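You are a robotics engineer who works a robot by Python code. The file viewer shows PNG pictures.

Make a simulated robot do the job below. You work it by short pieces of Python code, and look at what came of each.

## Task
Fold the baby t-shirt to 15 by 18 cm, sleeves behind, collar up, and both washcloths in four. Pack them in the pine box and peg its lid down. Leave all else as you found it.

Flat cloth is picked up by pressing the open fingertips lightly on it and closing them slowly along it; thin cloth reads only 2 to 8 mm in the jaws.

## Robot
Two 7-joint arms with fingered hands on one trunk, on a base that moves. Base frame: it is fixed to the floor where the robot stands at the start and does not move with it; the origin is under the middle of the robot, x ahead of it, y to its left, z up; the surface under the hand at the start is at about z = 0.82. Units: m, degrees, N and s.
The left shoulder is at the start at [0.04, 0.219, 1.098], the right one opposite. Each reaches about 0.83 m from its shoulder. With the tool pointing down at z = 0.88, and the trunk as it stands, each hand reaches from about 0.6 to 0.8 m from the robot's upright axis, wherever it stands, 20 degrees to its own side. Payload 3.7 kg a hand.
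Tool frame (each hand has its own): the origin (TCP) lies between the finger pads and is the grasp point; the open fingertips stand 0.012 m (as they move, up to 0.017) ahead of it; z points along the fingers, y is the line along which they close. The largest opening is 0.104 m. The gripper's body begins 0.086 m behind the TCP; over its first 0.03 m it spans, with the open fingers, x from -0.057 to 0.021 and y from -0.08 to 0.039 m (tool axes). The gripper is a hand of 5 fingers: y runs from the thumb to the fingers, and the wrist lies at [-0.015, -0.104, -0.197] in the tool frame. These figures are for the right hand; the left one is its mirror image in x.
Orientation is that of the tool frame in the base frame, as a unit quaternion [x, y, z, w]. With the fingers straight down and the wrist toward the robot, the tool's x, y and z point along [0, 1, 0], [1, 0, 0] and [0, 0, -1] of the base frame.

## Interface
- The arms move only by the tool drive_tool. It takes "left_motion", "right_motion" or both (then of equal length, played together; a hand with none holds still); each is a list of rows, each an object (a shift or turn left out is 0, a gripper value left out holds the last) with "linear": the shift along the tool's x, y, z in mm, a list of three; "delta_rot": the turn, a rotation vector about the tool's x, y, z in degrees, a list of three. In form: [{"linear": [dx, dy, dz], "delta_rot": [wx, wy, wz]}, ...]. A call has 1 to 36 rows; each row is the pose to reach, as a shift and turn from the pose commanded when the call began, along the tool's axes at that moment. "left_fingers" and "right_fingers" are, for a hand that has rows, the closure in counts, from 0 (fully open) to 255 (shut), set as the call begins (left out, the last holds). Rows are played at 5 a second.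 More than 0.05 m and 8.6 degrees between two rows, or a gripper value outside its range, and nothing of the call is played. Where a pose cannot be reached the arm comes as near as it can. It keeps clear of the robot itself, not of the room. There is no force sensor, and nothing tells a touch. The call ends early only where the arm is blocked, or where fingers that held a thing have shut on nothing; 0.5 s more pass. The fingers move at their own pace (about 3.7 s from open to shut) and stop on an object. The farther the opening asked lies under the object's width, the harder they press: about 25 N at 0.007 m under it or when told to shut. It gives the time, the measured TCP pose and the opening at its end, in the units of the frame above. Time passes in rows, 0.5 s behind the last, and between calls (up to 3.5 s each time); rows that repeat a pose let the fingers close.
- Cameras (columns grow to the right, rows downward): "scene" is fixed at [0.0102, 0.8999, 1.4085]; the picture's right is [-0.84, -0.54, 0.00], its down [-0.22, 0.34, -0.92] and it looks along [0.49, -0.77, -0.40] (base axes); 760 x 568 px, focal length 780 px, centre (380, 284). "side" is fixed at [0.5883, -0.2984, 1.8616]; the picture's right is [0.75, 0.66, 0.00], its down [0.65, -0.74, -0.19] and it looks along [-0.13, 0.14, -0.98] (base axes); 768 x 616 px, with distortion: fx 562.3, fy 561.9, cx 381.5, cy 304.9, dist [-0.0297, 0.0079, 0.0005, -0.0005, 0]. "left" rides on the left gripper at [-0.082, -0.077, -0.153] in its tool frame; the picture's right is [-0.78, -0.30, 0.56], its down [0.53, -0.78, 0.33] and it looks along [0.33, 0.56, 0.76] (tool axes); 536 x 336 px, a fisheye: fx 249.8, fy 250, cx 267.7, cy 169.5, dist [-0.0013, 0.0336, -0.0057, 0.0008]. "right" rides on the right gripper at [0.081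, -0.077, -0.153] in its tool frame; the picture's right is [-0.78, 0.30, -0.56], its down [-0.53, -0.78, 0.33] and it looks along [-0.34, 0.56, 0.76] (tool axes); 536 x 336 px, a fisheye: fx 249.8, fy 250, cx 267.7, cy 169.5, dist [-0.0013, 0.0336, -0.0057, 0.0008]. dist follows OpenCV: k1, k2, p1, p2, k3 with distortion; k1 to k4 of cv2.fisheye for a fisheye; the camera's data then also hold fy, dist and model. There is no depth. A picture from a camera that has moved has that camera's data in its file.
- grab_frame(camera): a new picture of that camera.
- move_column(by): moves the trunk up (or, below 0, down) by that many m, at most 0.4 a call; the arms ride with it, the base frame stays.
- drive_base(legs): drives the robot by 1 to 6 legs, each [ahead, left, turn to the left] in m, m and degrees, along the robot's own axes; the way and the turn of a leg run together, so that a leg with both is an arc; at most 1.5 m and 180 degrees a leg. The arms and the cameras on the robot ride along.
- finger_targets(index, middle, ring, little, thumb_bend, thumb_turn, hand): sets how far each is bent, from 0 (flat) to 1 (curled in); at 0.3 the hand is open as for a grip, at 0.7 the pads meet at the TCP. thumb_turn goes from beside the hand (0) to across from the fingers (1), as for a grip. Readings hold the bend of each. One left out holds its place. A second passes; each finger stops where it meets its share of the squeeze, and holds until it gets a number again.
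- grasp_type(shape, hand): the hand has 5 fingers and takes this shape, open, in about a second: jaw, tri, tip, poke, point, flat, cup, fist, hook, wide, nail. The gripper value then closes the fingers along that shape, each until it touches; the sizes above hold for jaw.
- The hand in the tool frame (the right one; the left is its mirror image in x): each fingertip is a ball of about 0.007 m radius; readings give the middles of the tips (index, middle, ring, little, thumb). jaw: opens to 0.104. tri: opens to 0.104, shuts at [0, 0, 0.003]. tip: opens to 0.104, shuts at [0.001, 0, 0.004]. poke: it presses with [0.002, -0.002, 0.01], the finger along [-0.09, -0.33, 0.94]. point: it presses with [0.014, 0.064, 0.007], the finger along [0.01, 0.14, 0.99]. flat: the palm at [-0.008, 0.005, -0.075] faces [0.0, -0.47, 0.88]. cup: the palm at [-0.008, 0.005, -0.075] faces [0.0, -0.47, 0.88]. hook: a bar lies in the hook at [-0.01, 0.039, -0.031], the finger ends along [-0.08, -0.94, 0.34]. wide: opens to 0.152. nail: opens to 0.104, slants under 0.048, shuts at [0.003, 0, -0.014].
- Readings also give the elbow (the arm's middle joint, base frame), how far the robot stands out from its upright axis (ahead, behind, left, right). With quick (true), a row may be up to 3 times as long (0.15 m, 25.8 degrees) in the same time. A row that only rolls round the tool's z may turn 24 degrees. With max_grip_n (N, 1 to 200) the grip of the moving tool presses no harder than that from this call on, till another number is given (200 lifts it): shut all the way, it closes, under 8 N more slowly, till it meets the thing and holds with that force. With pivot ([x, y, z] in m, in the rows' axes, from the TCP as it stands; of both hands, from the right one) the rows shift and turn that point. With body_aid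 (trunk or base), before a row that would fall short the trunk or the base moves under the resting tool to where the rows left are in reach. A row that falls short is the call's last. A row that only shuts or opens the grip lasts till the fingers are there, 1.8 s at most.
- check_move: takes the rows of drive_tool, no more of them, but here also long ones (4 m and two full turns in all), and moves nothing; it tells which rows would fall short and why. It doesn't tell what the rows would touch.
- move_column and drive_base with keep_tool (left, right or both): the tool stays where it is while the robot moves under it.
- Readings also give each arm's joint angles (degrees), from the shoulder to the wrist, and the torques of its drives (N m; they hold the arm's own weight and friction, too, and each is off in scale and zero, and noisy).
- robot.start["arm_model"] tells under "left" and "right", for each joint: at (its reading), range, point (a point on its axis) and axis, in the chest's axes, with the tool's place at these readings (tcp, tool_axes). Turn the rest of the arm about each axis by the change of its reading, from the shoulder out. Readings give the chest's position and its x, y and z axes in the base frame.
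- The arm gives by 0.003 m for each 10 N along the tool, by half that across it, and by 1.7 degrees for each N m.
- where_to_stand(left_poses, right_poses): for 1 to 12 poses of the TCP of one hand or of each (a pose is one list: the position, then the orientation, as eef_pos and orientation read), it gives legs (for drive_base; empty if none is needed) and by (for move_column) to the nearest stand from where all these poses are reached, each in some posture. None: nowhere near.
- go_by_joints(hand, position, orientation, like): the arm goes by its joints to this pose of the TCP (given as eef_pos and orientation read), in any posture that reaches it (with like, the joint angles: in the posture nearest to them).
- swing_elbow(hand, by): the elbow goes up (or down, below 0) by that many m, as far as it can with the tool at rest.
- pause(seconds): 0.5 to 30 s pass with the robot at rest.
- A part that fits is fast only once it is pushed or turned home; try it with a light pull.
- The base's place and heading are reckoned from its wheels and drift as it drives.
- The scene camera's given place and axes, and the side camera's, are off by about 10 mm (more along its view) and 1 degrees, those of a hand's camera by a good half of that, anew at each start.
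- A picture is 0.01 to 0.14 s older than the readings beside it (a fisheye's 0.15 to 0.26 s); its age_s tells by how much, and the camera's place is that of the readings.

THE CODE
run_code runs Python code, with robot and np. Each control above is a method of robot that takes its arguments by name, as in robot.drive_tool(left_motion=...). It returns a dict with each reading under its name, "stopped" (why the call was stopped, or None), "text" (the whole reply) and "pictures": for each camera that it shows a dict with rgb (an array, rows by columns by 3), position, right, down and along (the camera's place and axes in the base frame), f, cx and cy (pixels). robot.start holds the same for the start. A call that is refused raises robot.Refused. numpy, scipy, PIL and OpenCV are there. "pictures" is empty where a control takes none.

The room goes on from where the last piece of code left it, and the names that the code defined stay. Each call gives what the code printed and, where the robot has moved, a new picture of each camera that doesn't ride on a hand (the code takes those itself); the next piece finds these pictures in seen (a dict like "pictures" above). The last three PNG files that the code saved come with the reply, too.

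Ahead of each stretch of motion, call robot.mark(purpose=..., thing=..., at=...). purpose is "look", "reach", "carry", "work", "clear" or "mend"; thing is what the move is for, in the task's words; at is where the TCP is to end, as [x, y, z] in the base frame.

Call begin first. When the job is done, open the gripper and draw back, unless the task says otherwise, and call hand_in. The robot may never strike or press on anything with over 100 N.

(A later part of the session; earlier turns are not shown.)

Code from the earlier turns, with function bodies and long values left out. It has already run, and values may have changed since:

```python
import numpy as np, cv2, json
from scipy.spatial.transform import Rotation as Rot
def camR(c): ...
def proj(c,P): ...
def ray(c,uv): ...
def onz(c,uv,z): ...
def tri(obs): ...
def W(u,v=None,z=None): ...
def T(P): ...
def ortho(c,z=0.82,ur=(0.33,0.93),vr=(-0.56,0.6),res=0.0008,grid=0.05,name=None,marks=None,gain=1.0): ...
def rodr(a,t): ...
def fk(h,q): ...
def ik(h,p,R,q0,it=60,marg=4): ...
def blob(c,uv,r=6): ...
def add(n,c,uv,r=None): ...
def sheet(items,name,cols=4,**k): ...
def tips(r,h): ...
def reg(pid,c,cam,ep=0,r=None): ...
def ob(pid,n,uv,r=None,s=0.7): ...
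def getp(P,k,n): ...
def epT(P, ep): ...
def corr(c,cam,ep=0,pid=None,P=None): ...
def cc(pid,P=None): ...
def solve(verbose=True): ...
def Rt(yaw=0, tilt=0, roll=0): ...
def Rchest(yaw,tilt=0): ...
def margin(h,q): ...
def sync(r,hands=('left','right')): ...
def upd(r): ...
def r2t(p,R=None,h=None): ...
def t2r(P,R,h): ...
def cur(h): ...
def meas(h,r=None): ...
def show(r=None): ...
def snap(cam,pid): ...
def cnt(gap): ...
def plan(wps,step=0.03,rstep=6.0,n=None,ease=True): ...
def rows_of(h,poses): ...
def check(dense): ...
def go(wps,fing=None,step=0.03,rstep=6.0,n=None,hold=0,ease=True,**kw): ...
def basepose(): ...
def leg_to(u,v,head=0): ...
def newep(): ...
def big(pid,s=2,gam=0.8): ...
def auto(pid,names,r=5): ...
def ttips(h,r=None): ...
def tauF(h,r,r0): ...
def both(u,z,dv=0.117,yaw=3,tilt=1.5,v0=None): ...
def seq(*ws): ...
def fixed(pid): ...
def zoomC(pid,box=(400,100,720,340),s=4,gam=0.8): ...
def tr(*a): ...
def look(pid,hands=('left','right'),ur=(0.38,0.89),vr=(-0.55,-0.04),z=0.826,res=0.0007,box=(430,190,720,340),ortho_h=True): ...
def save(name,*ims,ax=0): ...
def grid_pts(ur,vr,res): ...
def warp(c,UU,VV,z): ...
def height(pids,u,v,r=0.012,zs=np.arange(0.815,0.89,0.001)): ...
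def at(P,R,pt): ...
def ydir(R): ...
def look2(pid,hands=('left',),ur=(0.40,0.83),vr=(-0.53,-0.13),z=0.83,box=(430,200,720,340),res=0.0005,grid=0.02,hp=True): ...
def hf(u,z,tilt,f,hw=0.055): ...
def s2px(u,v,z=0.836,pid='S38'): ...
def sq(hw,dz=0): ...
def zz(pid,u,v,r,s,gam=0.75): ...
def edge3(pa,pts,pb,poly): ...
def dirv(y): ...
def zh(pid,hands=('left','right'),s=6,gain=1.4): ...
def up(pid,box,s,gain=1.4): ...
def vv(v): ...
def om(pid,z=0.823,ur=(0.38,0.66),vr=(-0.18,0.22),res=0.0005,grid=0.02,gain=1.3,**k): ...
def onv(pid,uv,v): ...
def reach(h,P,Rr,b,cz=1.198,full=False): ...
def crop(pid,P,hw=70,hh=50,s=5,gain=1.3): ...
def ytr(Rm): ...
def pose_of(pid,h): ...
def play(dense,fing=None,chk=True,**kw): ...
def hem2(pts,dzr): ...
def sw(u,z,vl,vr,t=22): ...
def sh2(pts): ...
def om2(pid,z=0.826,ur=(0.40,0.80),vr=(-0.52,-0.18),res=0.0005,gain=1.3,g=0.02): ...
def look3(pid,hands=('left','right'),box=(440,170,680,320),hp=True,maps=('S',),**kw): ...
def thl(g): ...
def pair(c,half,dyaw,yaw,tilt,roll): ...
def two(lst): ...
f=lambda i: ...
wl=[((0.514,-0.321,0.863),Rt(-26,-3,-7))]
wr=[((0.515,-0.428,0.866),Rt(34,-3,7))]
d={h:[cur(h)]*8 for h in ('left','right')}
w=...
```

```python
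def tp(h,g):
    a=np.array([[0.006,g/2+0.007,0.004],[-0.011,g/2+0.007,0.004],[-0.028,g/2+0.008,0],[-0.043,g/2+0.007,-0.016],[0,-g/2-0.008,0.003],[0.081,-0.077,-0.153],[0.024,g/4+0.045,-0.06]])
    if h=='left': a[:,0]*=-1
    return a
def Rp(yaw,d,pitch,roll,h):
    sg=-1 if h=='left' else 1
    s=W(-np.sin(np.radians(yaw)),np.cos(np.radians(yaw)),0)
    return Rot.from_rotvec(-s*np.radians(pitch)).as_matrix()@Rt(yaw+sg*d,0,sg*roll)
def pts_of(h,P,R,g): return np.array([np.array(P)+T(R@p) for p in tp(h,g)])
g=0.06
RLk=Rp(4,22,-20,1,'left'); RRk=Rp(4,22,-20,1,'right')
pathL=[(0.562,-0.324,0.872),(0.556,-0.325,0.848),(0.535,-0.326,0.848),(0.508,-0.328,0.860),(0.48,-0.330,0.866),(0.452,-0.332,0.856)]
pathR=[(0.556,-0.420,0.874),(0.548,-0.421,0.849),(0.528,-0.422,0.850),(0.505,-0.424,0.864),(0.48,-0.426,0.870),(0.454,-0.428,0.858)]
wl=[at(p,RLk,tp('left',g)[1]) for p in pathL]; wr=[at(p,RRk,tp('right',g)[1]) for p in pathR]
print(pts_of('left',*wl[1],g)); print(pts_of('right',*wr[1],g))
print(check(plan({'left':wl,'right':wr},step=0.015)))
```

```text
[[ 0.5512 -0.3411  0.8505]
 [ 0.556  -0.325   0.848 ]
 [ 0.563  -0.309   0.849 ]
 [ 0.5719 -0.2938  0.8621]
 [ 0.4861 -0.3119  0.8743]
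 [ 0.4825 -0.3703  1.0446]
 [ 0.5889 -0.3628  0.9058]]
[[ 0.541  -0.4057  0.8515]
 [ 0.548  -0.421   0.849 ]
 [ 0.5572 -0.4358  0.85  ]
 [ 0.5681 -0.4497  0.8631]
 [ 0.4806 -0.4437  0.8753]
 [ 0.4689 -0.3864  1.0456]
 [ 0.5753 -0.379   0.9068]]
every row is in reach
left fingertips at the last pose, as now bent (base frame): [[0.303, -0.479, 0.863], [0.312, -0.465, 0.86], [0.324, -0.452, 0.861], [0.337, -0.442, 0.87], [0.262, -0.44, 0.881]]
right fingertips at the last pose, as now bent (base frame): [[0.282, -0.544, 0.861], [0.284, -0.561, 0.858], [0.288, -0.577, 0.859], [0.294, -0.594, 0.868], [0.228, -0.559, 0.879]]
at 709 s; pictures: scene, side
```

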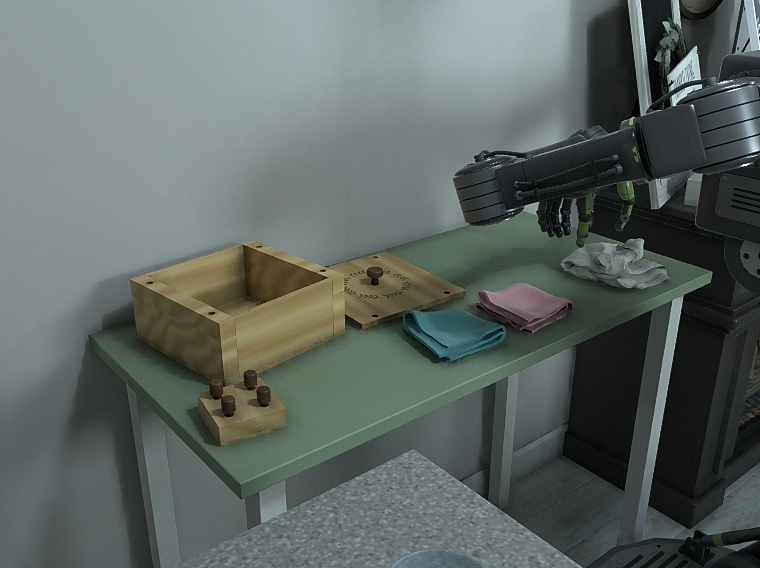

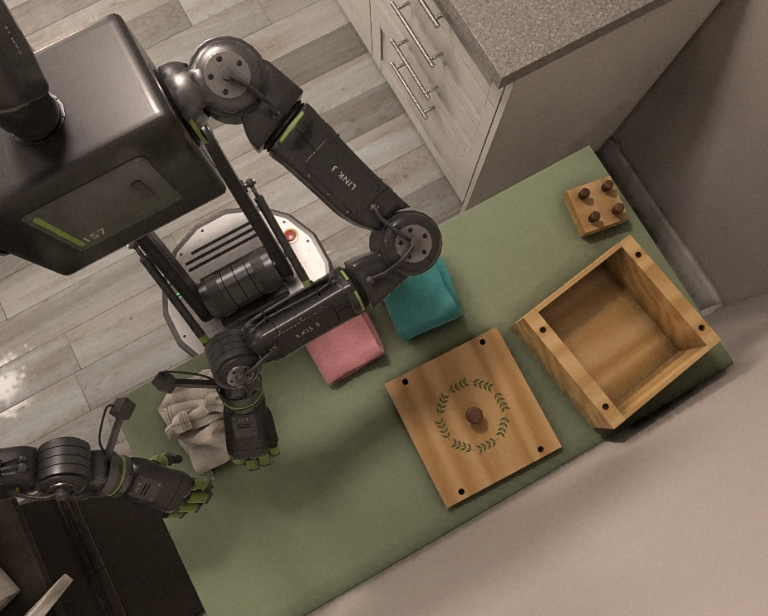

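```python
RLk=Rp(4,30,-15,6,'left'); RRk=Rp(4,30,-15,6,'right')
g=0.064
wl=[at(p,RLk,tp('left',g)[1]) for p in pathL]; wr=[at(p,RRk,tp('right',g)[1]) for p in pathR]
print(pts_of('left',*wl[1],g)); print(pts_of('right',*wr[1],g))
print(check(plan({'left':wl,'right':wr},step=0.015)))
print(pts_of('left',*cur('left'),0.044)[5:],pts_of('right',*cur('right'),0.044)[5:])
```

```text
[[ 0.5493 -0.3401  0.8519]
 [ 0.556  -0.325   0.848 ]
 [ 0.5647 -0.3098  0.8477]
 [ 0.5746 -0.2943  0.8596]
 [ 0.4833 -0.2999  0.8692]
 [ 0.4663 -0.3383  1.0438]
 [ 0.5807 -0.3587  0.9117]]
[[ 0.5393 -0.4069  0.8529]
 [ 0.548  -0.421   0.849 ]
 [ 0.5588 -0.4348  0.8487]
 [ 0.5707 -0.4489  0.8606]
 [ 0.4795 -0.456   0.8702]
 [ 0.4573 -0.4203  1.0448]
 [ 0.5677 -0.3842  0.9127]]
every row is in reach
left fingertips at the last pose, as now bent (base frame): [[0.3, -0.475, 0.864], [0.311, -0.463, 0.86], [0.324, -0.451, 0.86], [0.339, -0.442, 0.867], [0.264, -0.43, 0.877]]
right fingertips at the last pose, as now bent (base frame): [[0.278, -0.546, 0.862], [0.282, -0.562, 0.858], [0.288, -0.578, 0.858], [0.296, -0.595, 0.865], [0.225, -0.569, 0.874]]
[[ 0.4796 -0.3415  1.0537]
 [ 0.6199 -0.3494  0.9545]] [[ 0.4843 -0.4079  1.0537]
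 [ 0.6221 -0.3806  0.9545]]
at 709 s; pictures: scene, side
```

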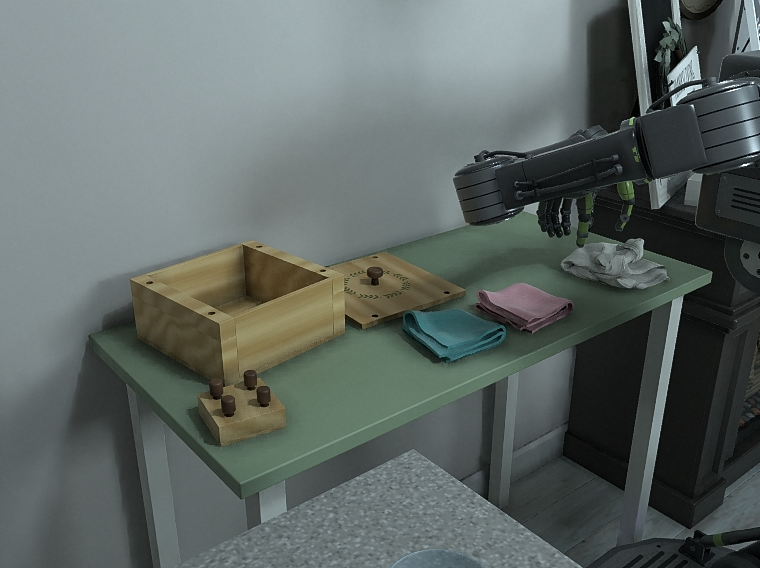

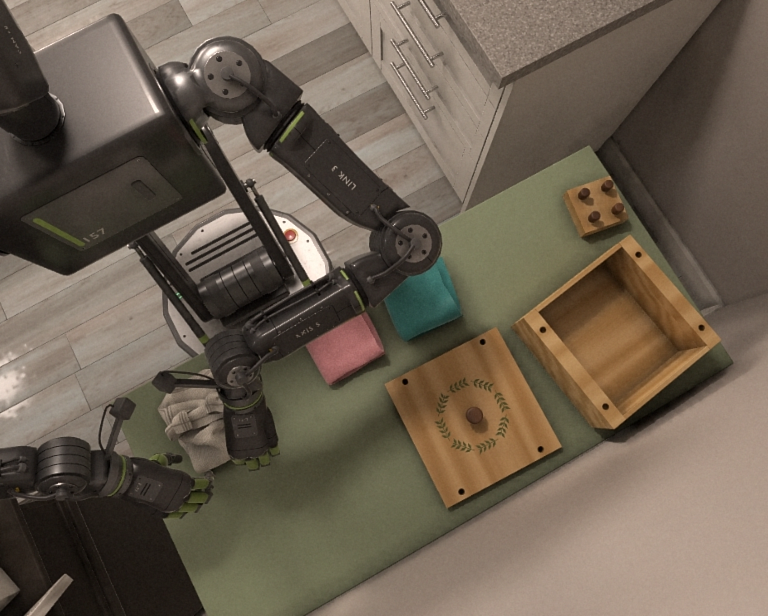

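```python
robot.mark(purpose='work',thing='baby t-shirt',at=W(*wl[-1][0]).tolist())
r=go({'left':wl[:2],'right':wr[:2]},fing={'left':cnt(g),'right':cnt(g)},step=0.016,rstep=4)
print(ttips('left'),ttips('right')); snap('left','L203'); snap('right','R203')
r=go({'left':wl[2:],'right':wr[2:]},step=0.013); show()
look3('204',maps=('S','L','R'),z=0.84,ur=(0.40,0.66),vr=(-0.49,-0.26),res=0.0004)
```

```text
[[ 0.5498 -0.343   0.8526]
 [ 0.556  -0.3271  0.8492]
 [ 0.5645 -0.3124  0.8488]
 [ 0.5764 -0.2993  0.8562]
 [ 0.4835 -0.3019  0.8704]] [[ 0.5392 -0.4094  0.8526]
 [ 0.5481 -0.4237  0.8483]
 [ 0.557  -0.4361  0.8491]
 [ 0.571  -0.4485  0.8568]
 [ 0.4791 -0.4579  0.8701]]
t 713.8 stopped None chest [0.0478, -0.3258, 1.1981] base [0.0473, -0.326, -17.9]
left at [ 0.415  -0.3267  0.8718] cmd [ 0.415  -0.3242  0.8711] gap 0.0644 q [60.0, 22.0, -90.0, 130.0, 39.0, -83.0, 84.0] tau [9.38, -2.58, 5.97, 3.33, -0.6, 0.21, 0.18]
right at [ 0.4175 -0.4426  0.8723] cmd [ 0.4184 -0.4409  0.8731] gap 0.0621 q [91.0, 68.0, -124.0, 140.0, 52.0, -44.0, 55.0] tau [8.29, -0.93, 3.5, 1.53, 0.14, 0.37, -0.05]
at 714 s; pictures: scene, side, a.png, c.png, h.png
```

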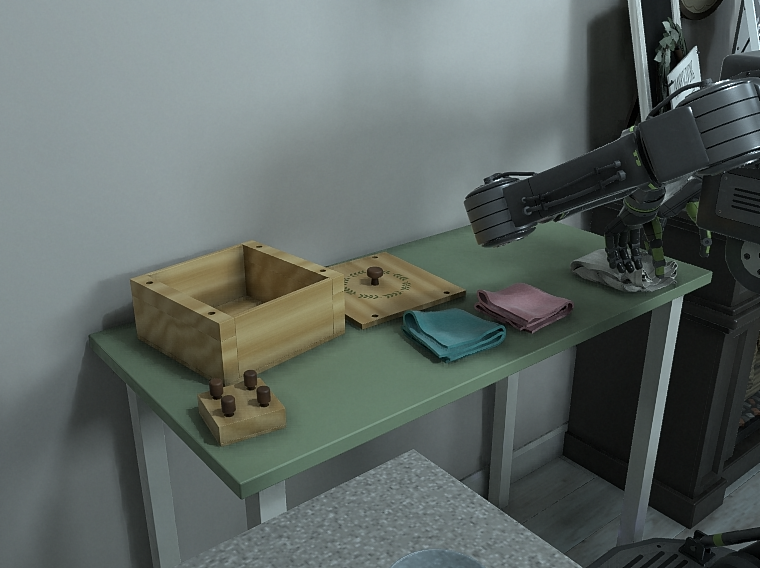

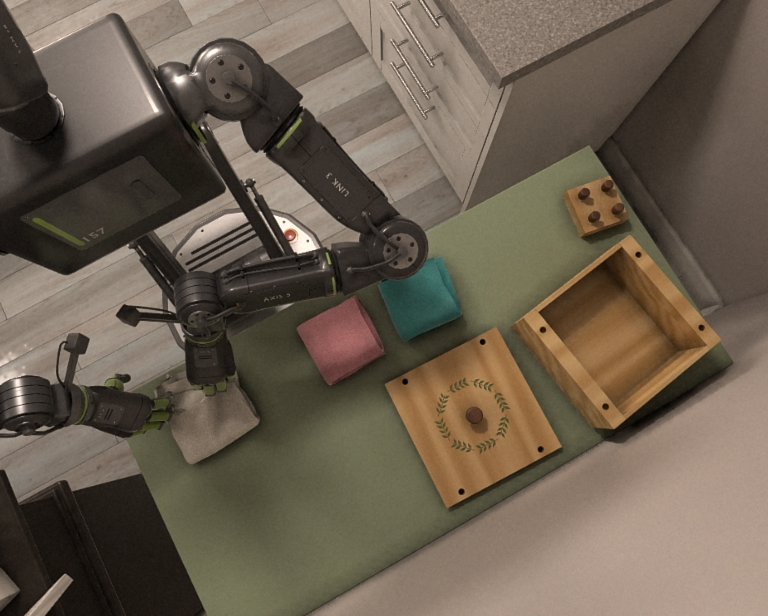

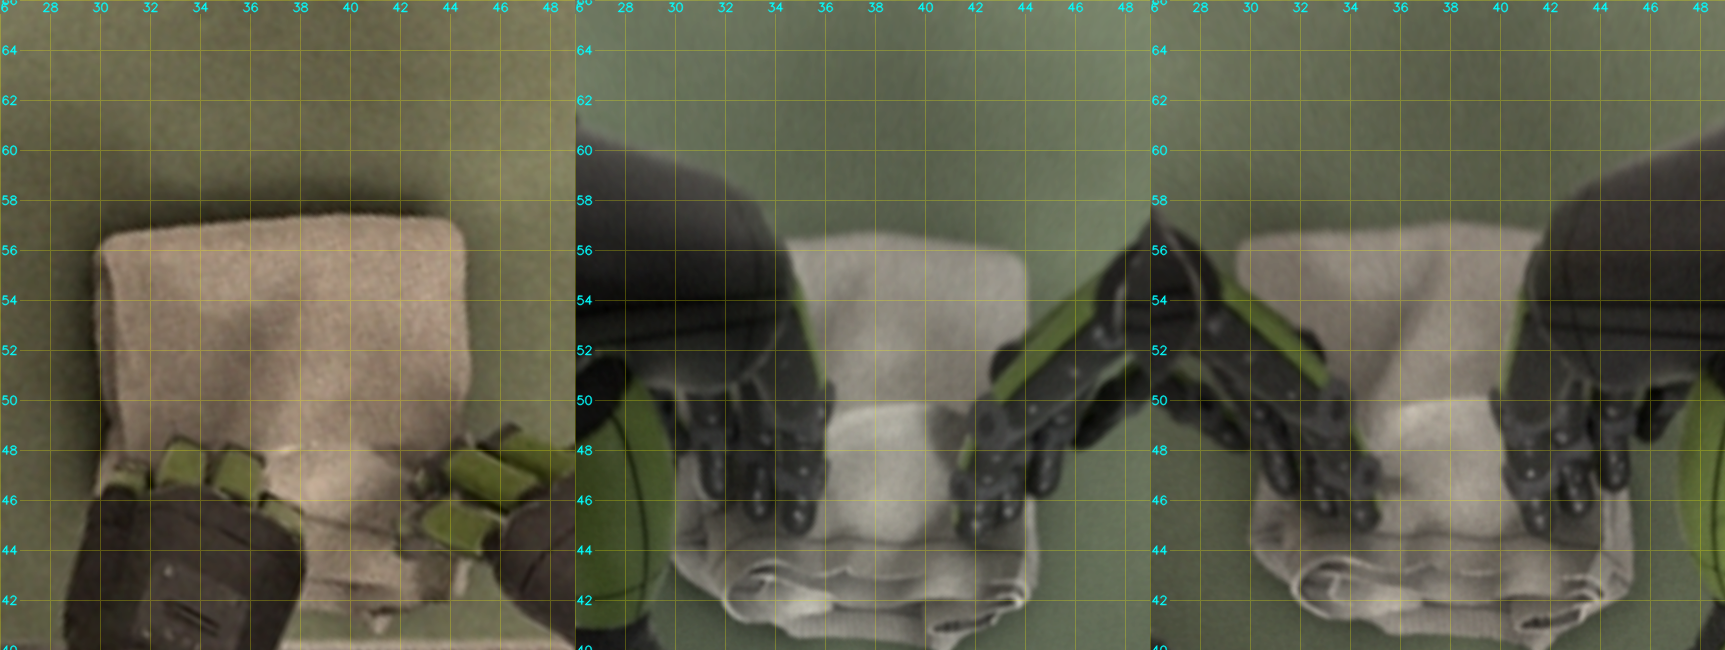

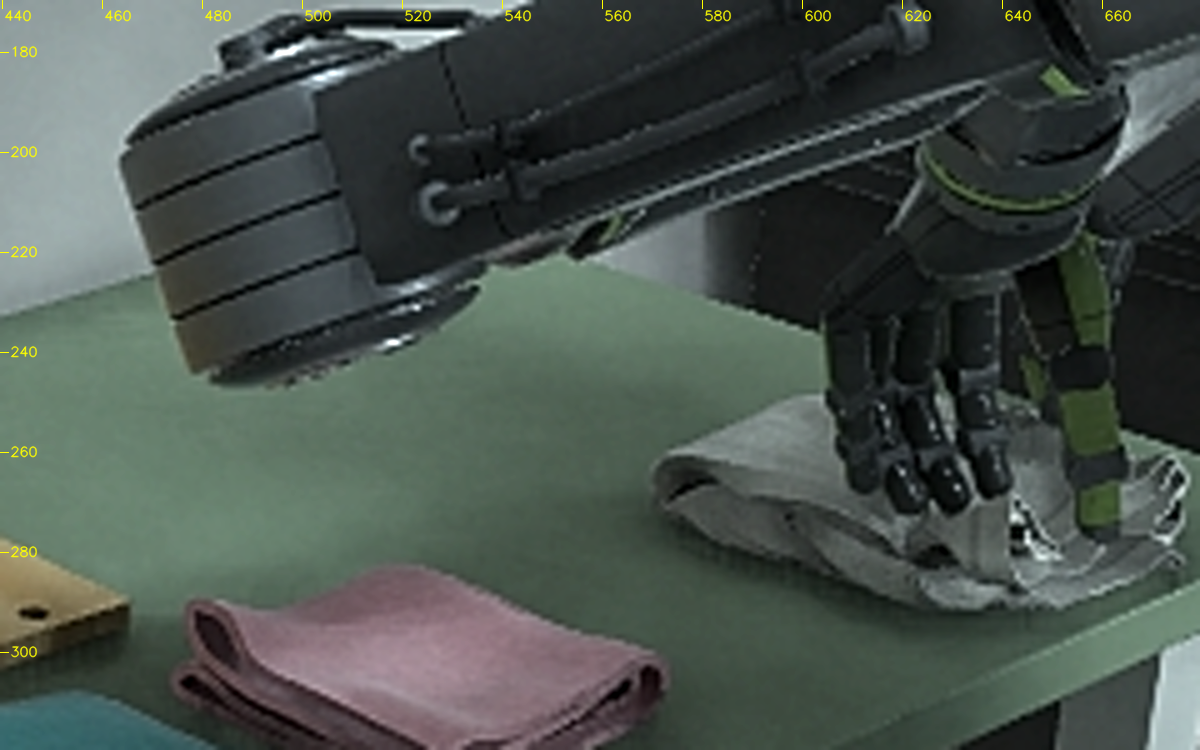

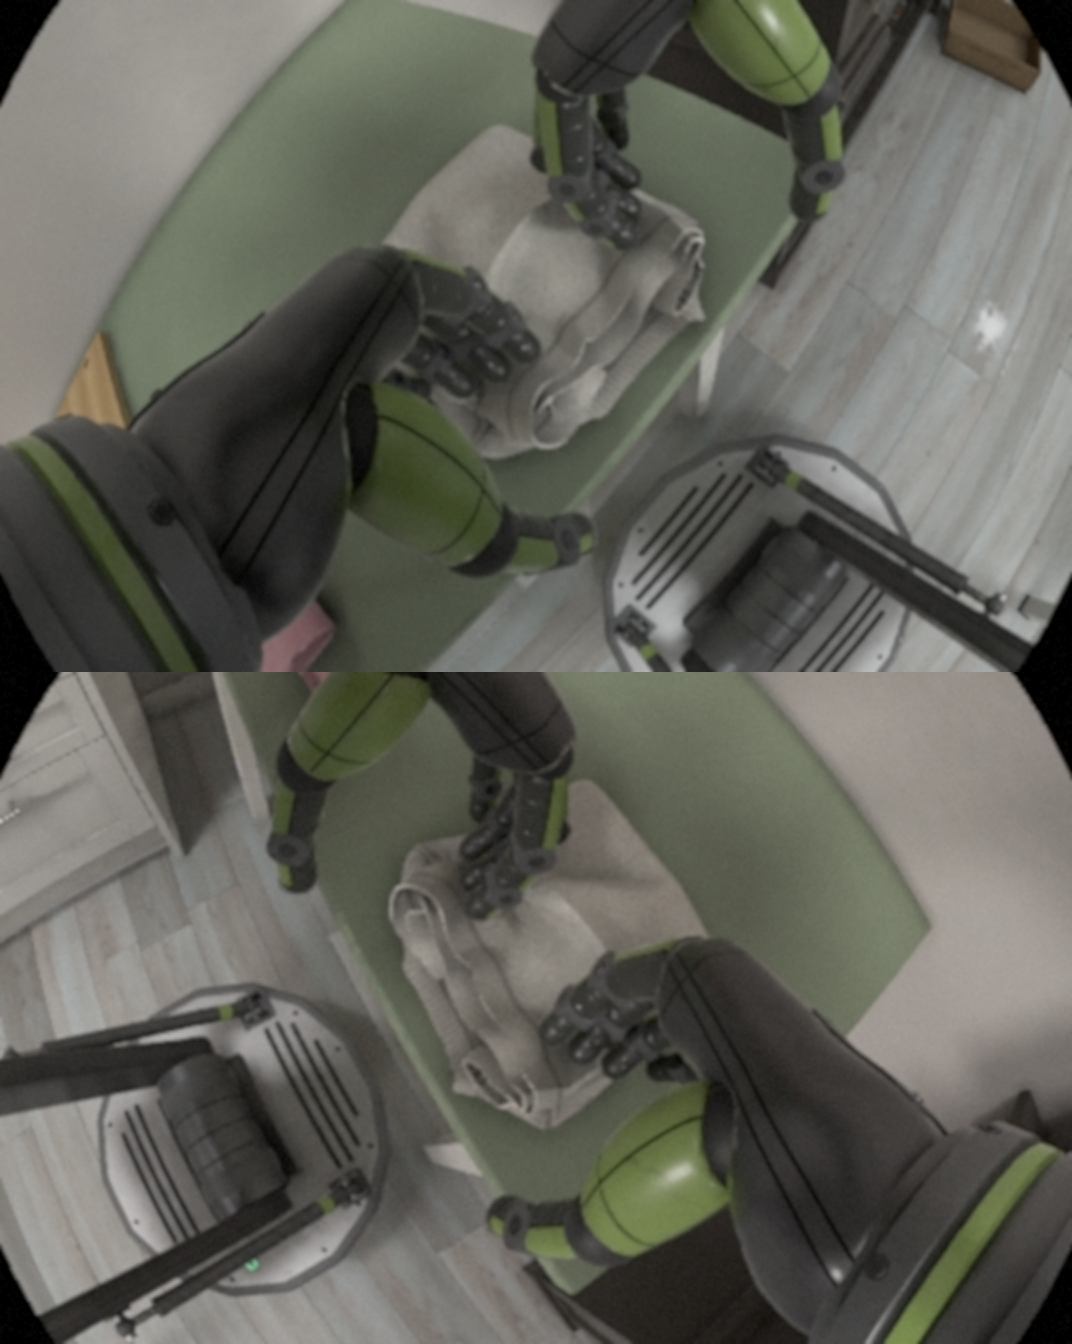

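```python
robot.mark(purpose='reach',thing='baby t-shirt',at=W(0.553,-0.318,0.885).tolist())
Pl,RL=cur('left'); Pr,RR=cur('right')
w=two([((0.47,-0.377,0.90),0.056,28,4,-6,7),((0.53,-0.373,0.895),0.054,26,3,-2,7),((0.553,-0.371,0.885),0.053,26,3,0,7)])
w['left'].insert(0,(Pl+[0.006,0,0.018],RL)); w['right'].insert(0,(Pr+[0.006,0,0.018],RR))
r=go(w,step=0.022,fing={'left':cnt(0.036),'right':cnt(0.036)}); show()
look3('205',maps=('S','L','R'),z=0.838,ur=(0.38,0.64),vr=(-0.49,-0.26),res=0.0004)
```

```text
t 716.2 stopped None chest [0.0486, -0.3257, 1.1991] base [0.0473, -0.326, -17.9]
left at [ 0.5505 -0.3206  0.8857] cmd [ 0.5502 -0.3181  0.885 ] gap 0.0361 q [66.0, 24.0, -88.0, 117.0, 33.0, -74.0, 75.0] tau [11.39, -2.4, 7.0, 2.26, -0.81, 0.31, 0.19]
right at [ 0.5551 -0.426   0.8844] cmd [ 0.5558 -0.4239  0.885 ] gap 0.0361 q [90.0, 58.0, -116.0, 125.0, 43.0, -40.0, 62.0] tau [11.03, -0.48, 4.73, 0.63, -0.22, 0.29, -0.02]
at 716 s; pictures: scene, side, a.png, c.png, h.png
```

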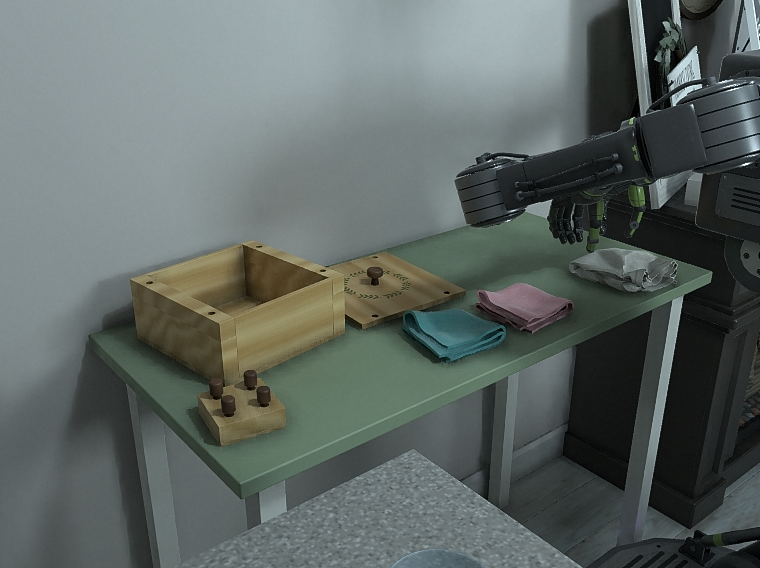

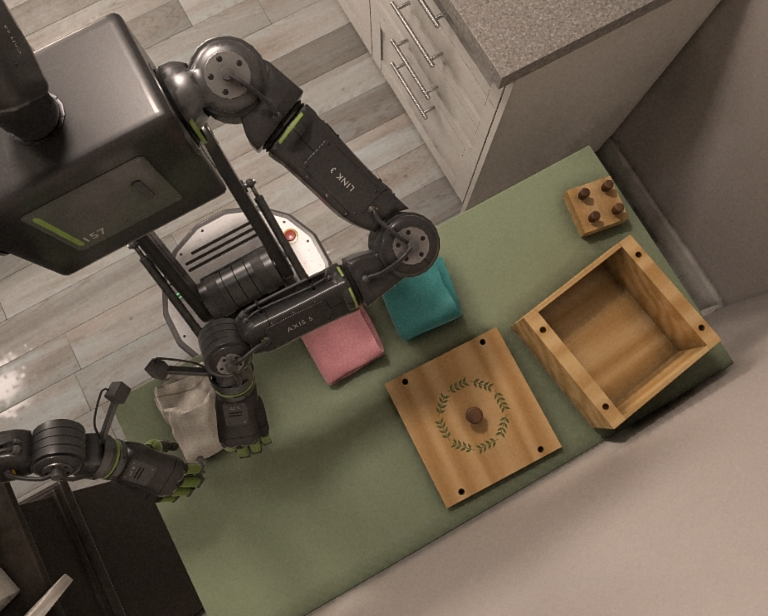

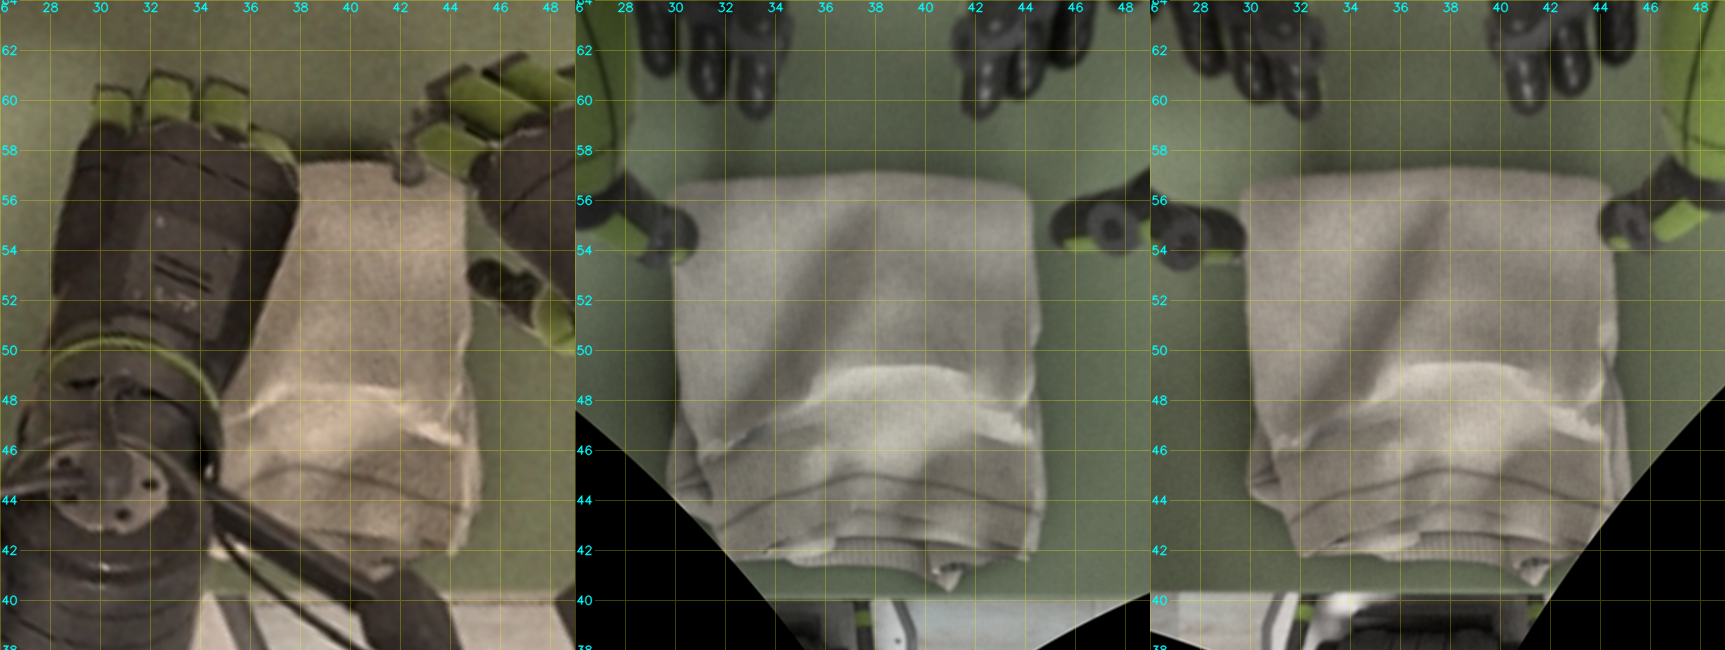

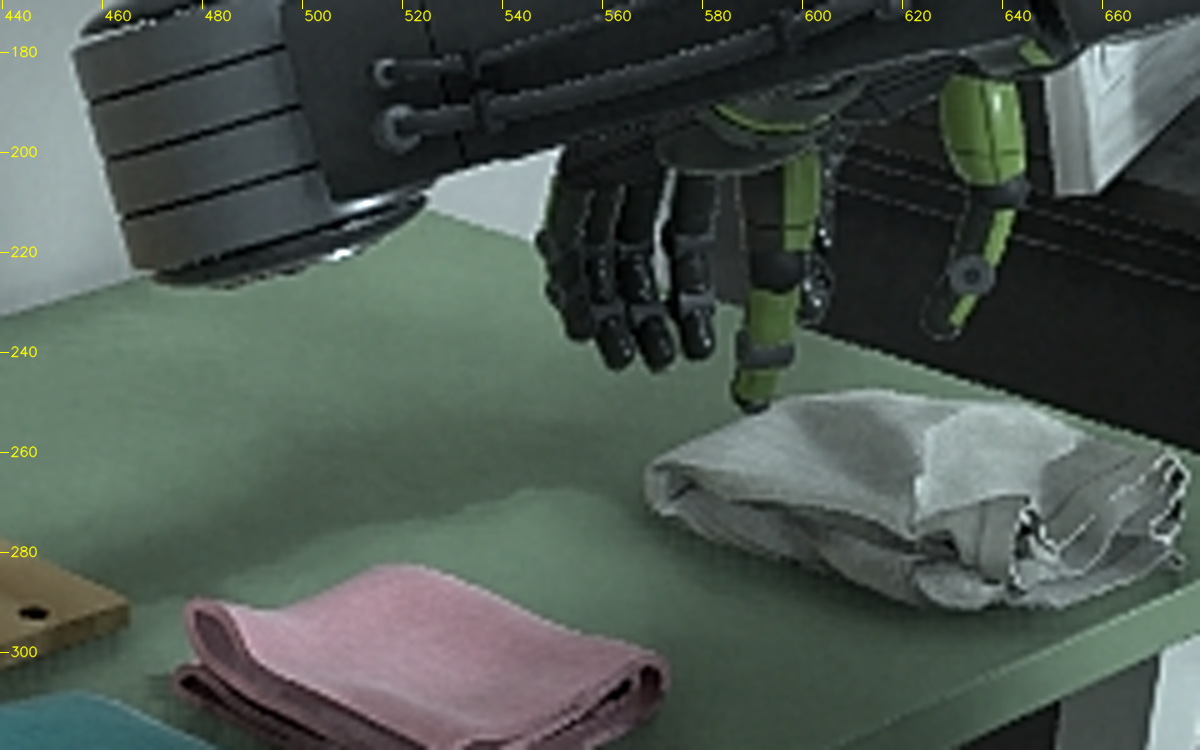

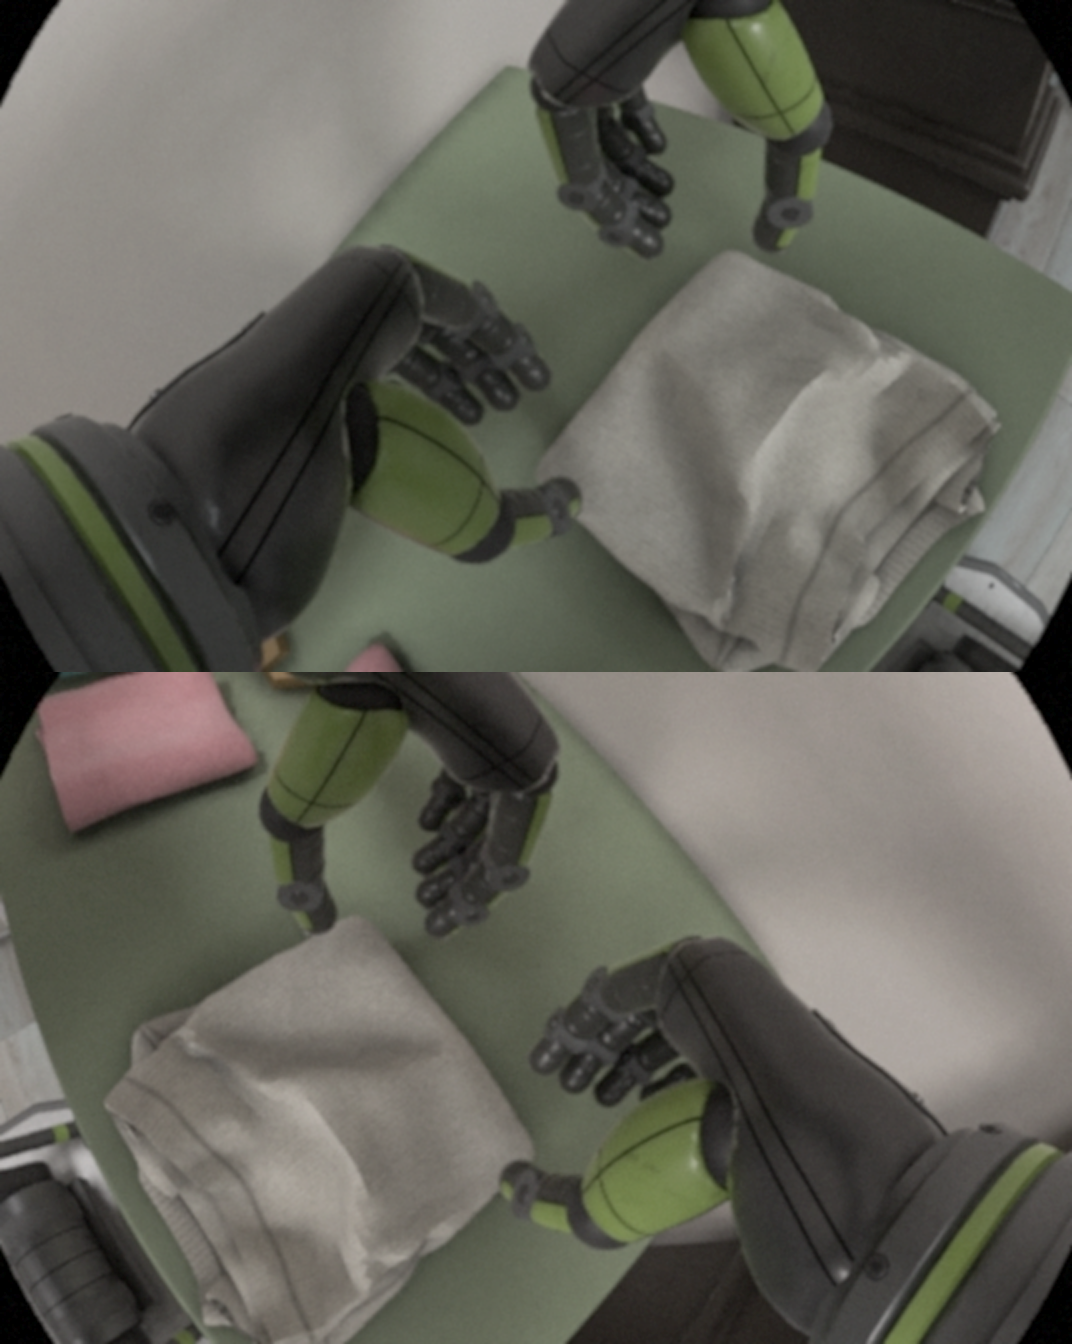

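```python
RL=Rt(-22,0,-7); RR=Rt(28,0,7)
Pl=np.array([0.5535,-0.3175,0.8415]); Pr=np.array([0.558,-0.4205,0.8420])
robot.mark(purpose='reach',thing='baby t-shirt',at=W(*Pl).tolist())
r=go({'left':[(Pl+[0,0,0.018],RL),(Pl,RL)],'right':[(Pr+[0,0,0.018],RR),(Pr,RR)]},step=0.014); show()
print(ttips('left'));print(ttips('right'))
look3('206',maps=('L','R'),z=0.838,ur=(0.46,0.64),vr=(-0.49,-0.26),res=0.0003)
```

```text
t 717.9 stopped None chest [0.0485, -0.3256, 1.1988] base [0.0473, -0.326, -17.9]
left at [ 0.5532 -0.3197  0.8421] cmd [ 0.5535 -0.3175  0.8415] gap 0.0363 q [62.0, 24.0, -91.0, 113.0, 28.0, -70.0, 76.0] tau [10.84, -2.07, 6.57, 2.59, -0.66, 0.36, 0.1]
right at [ 0.5568 -0.4223  0.8414] cmd [ 0.558  -0.4205  0.842 ] gap 0.0361 q [82.0, 55.0, -116.0, 121.0, 34.0, -38.0, 68.0] tau [10.87, 0.22, 4.6, 0.65, -0.24, 0.21, -0.03]
[[ 0.5736 -0.3352  0.8387]
 [ 0.5807 -0.3198  0.8369]
 [ 0.5862 -0.304   0.8385]
 [ 0.5958 -0.2901  0.8486]
 [ 0.5289 -0.3107  0.8397]]
[[ 0.5763 -0.4045  0.8381]
 [ 0.5833 -0.4196  0.837 ]
 [ 0.5911 -0.4344  0.8381]
 [ 0.6022 -0.447   0.8477]
 [ 0.5337 -0.434   0.8382]]
at 718 s; pictures: scene, side, a.png, c.png, h.png
```

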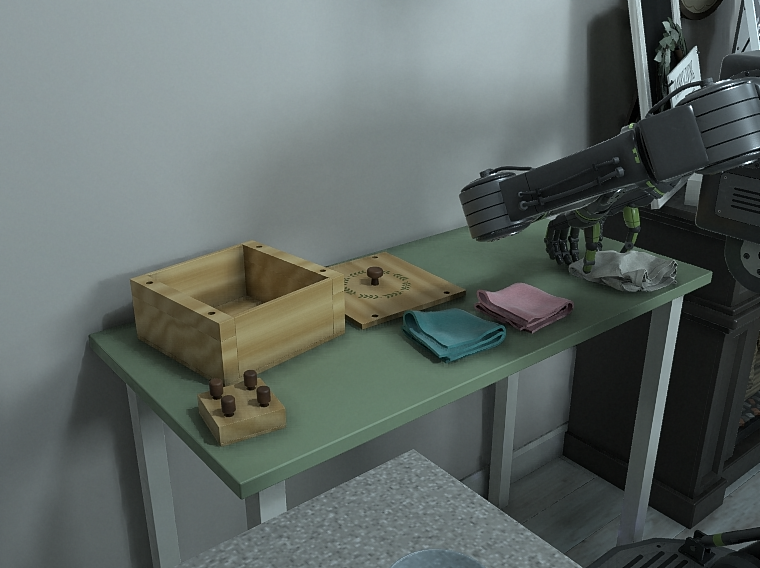

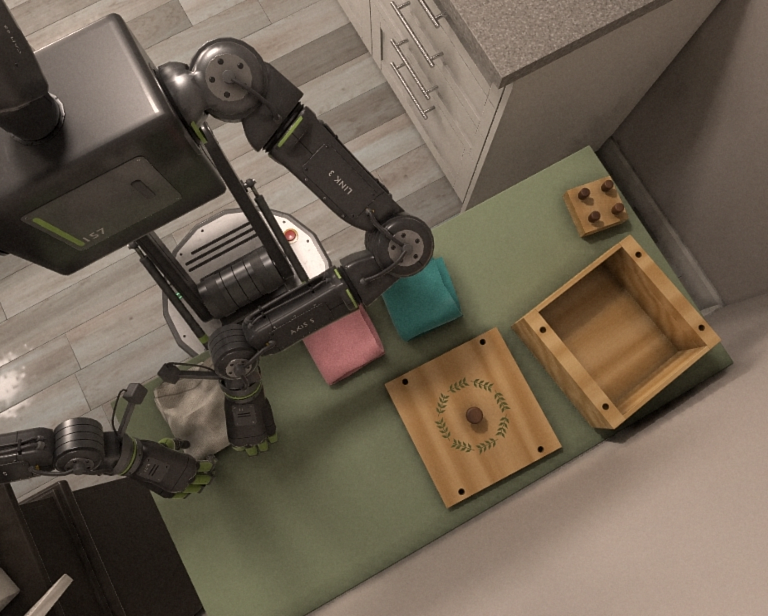

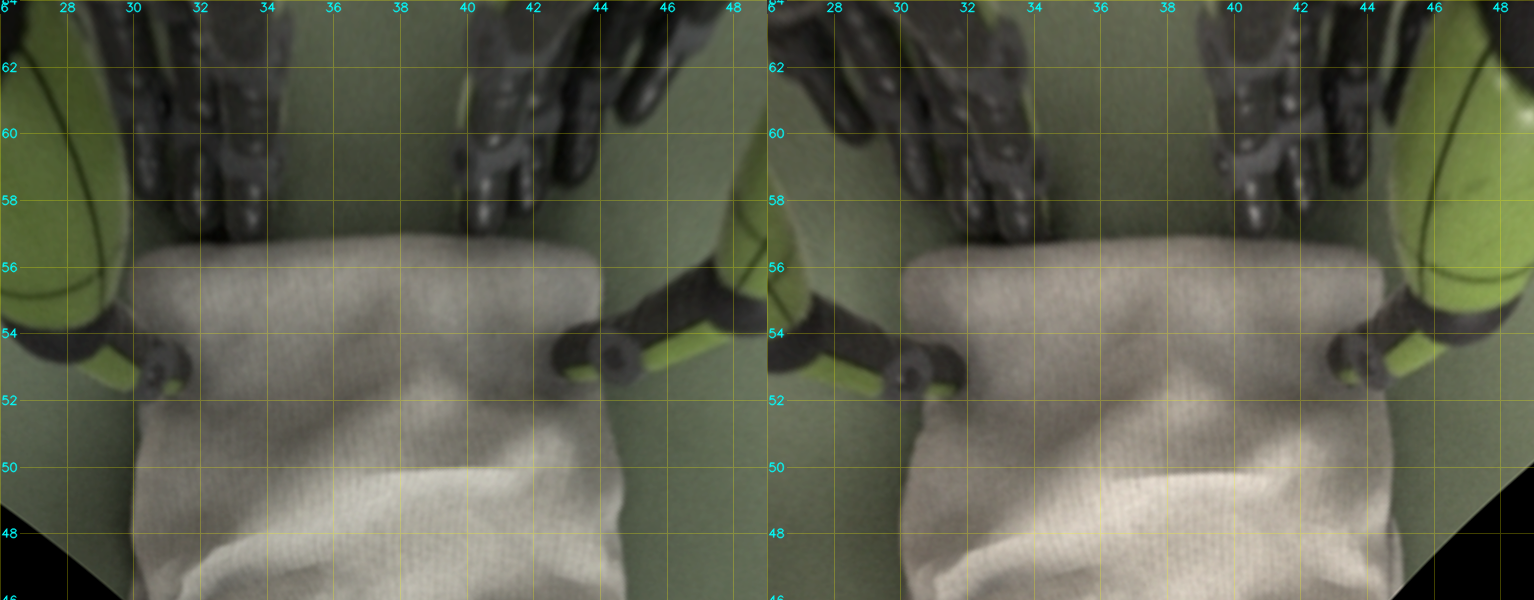

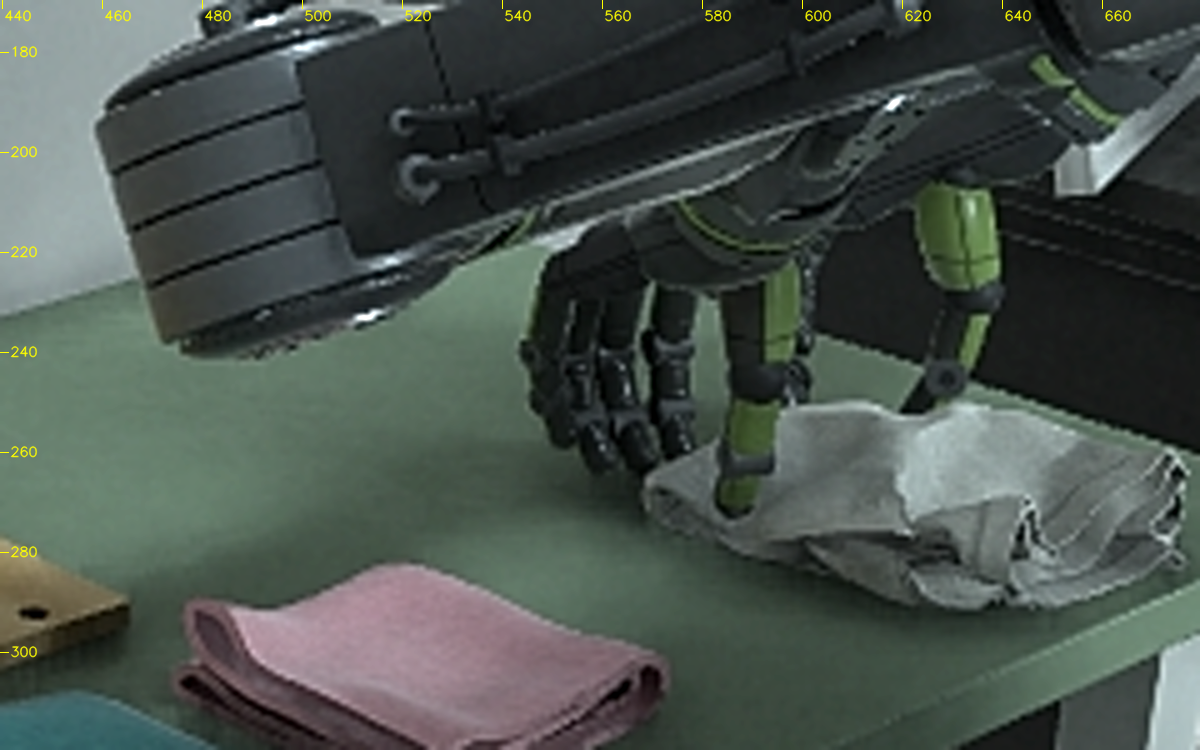

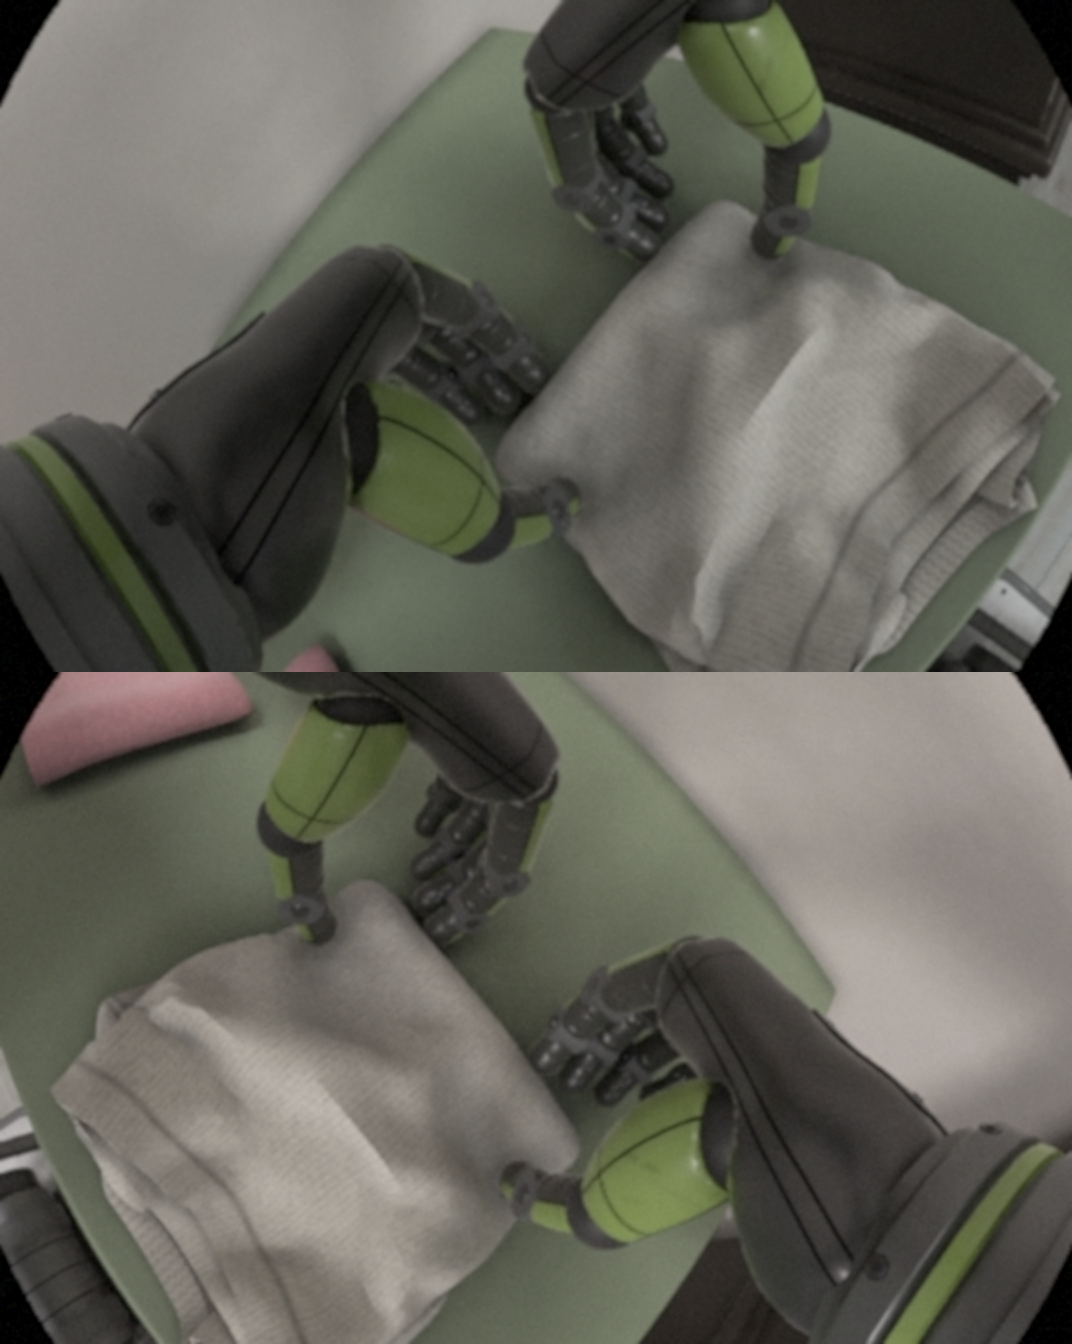

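```python
robot.mark(purpose='carry',thing='baby t-shirt',at=W(0.545,-0.318,0.885).tolist())
RL=Rt(-22,-3,-7); RR=Rt(28,-3,7)
Pl=np.array([0.5535,-0.3175,0.8392]); Pr=np.array([0.558,-0.4205,0.8402])
r=play({'left':[(Pl,RL)]*9,'right':[(Pr,RR)]*9},fing={'left':255,'right':255}); show()
fixed('207'); snap('left','L207'); snap('right','R207')
r=go({'left':[(Pl+[-0.001,0,0.018],RL),(Pl+[-0.008,0,0.045],RL)],'right':[(Pr+[-0.001,0,0.018],RR),(Pr+[-0.008,0,0.044],RR)]},step=0.014); show()
look3('208',maps=('S',))
save('a.png',up('C207',(540,200,690,300),7,1.3),up('C208',(540,200,690,300),7,1.3))
save('c.png',big('L207'),big('R207'))
```

```text
t 720.4 stopped None chest [0.0482, -0.3255, 1.1987] base [0.0474, -0.326, -17.9]
left at [ 0.5532 -0.3205  0.8406] cmd [ 0.5535 -0.3175  0.8392] gap 0.0 q [62.0, 23.0, -91.0, 111.0, 32.0, -70.0, 74.0] tau [10.73, -1.02, 5.92, 1.76, -0.55, -0.22, 0.04]
right at [ 0.557  -0.4218  0.8404] cmd [ 0.558  -0.4205  0.8402] gap 0.0 q [84.0, 54.0, -117.0, 120.0, 40.0, -39.0, 66.0] tau [10.7, 1.06, 3.37, 0.37, -0.04, -0.19, -0.18]
t 722.4 stopped None chest [0.0488, -0.3258, 1.198] base [0.0473, -0.326, -17.9]
left at [ 0.5457 -0.3195  0.8844] cmd [ 0.5455 -0.3175  0.8842] gap 0.0 q [66.0, 23.0, -88.0, 116.0, 37.0, -76.0, 75.0] tau [12.08, -1.9, 7.04, 2.44, -0.69, -0.01, 0.15]
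right at [ 0.5495 -0.4224  0.8833] cmd [ 0.55   -0.4205  0.8842] gap 0.0 q [91.0, 56.0, -117.0, 125.0, 46.0, -42.0, 64.0] tau [11.34, -0.88, 4.2, -0.13, -0.11, 0.17, -0.16]
at 722 s; pictures: scene, side, h.png, a.png, c.png
```

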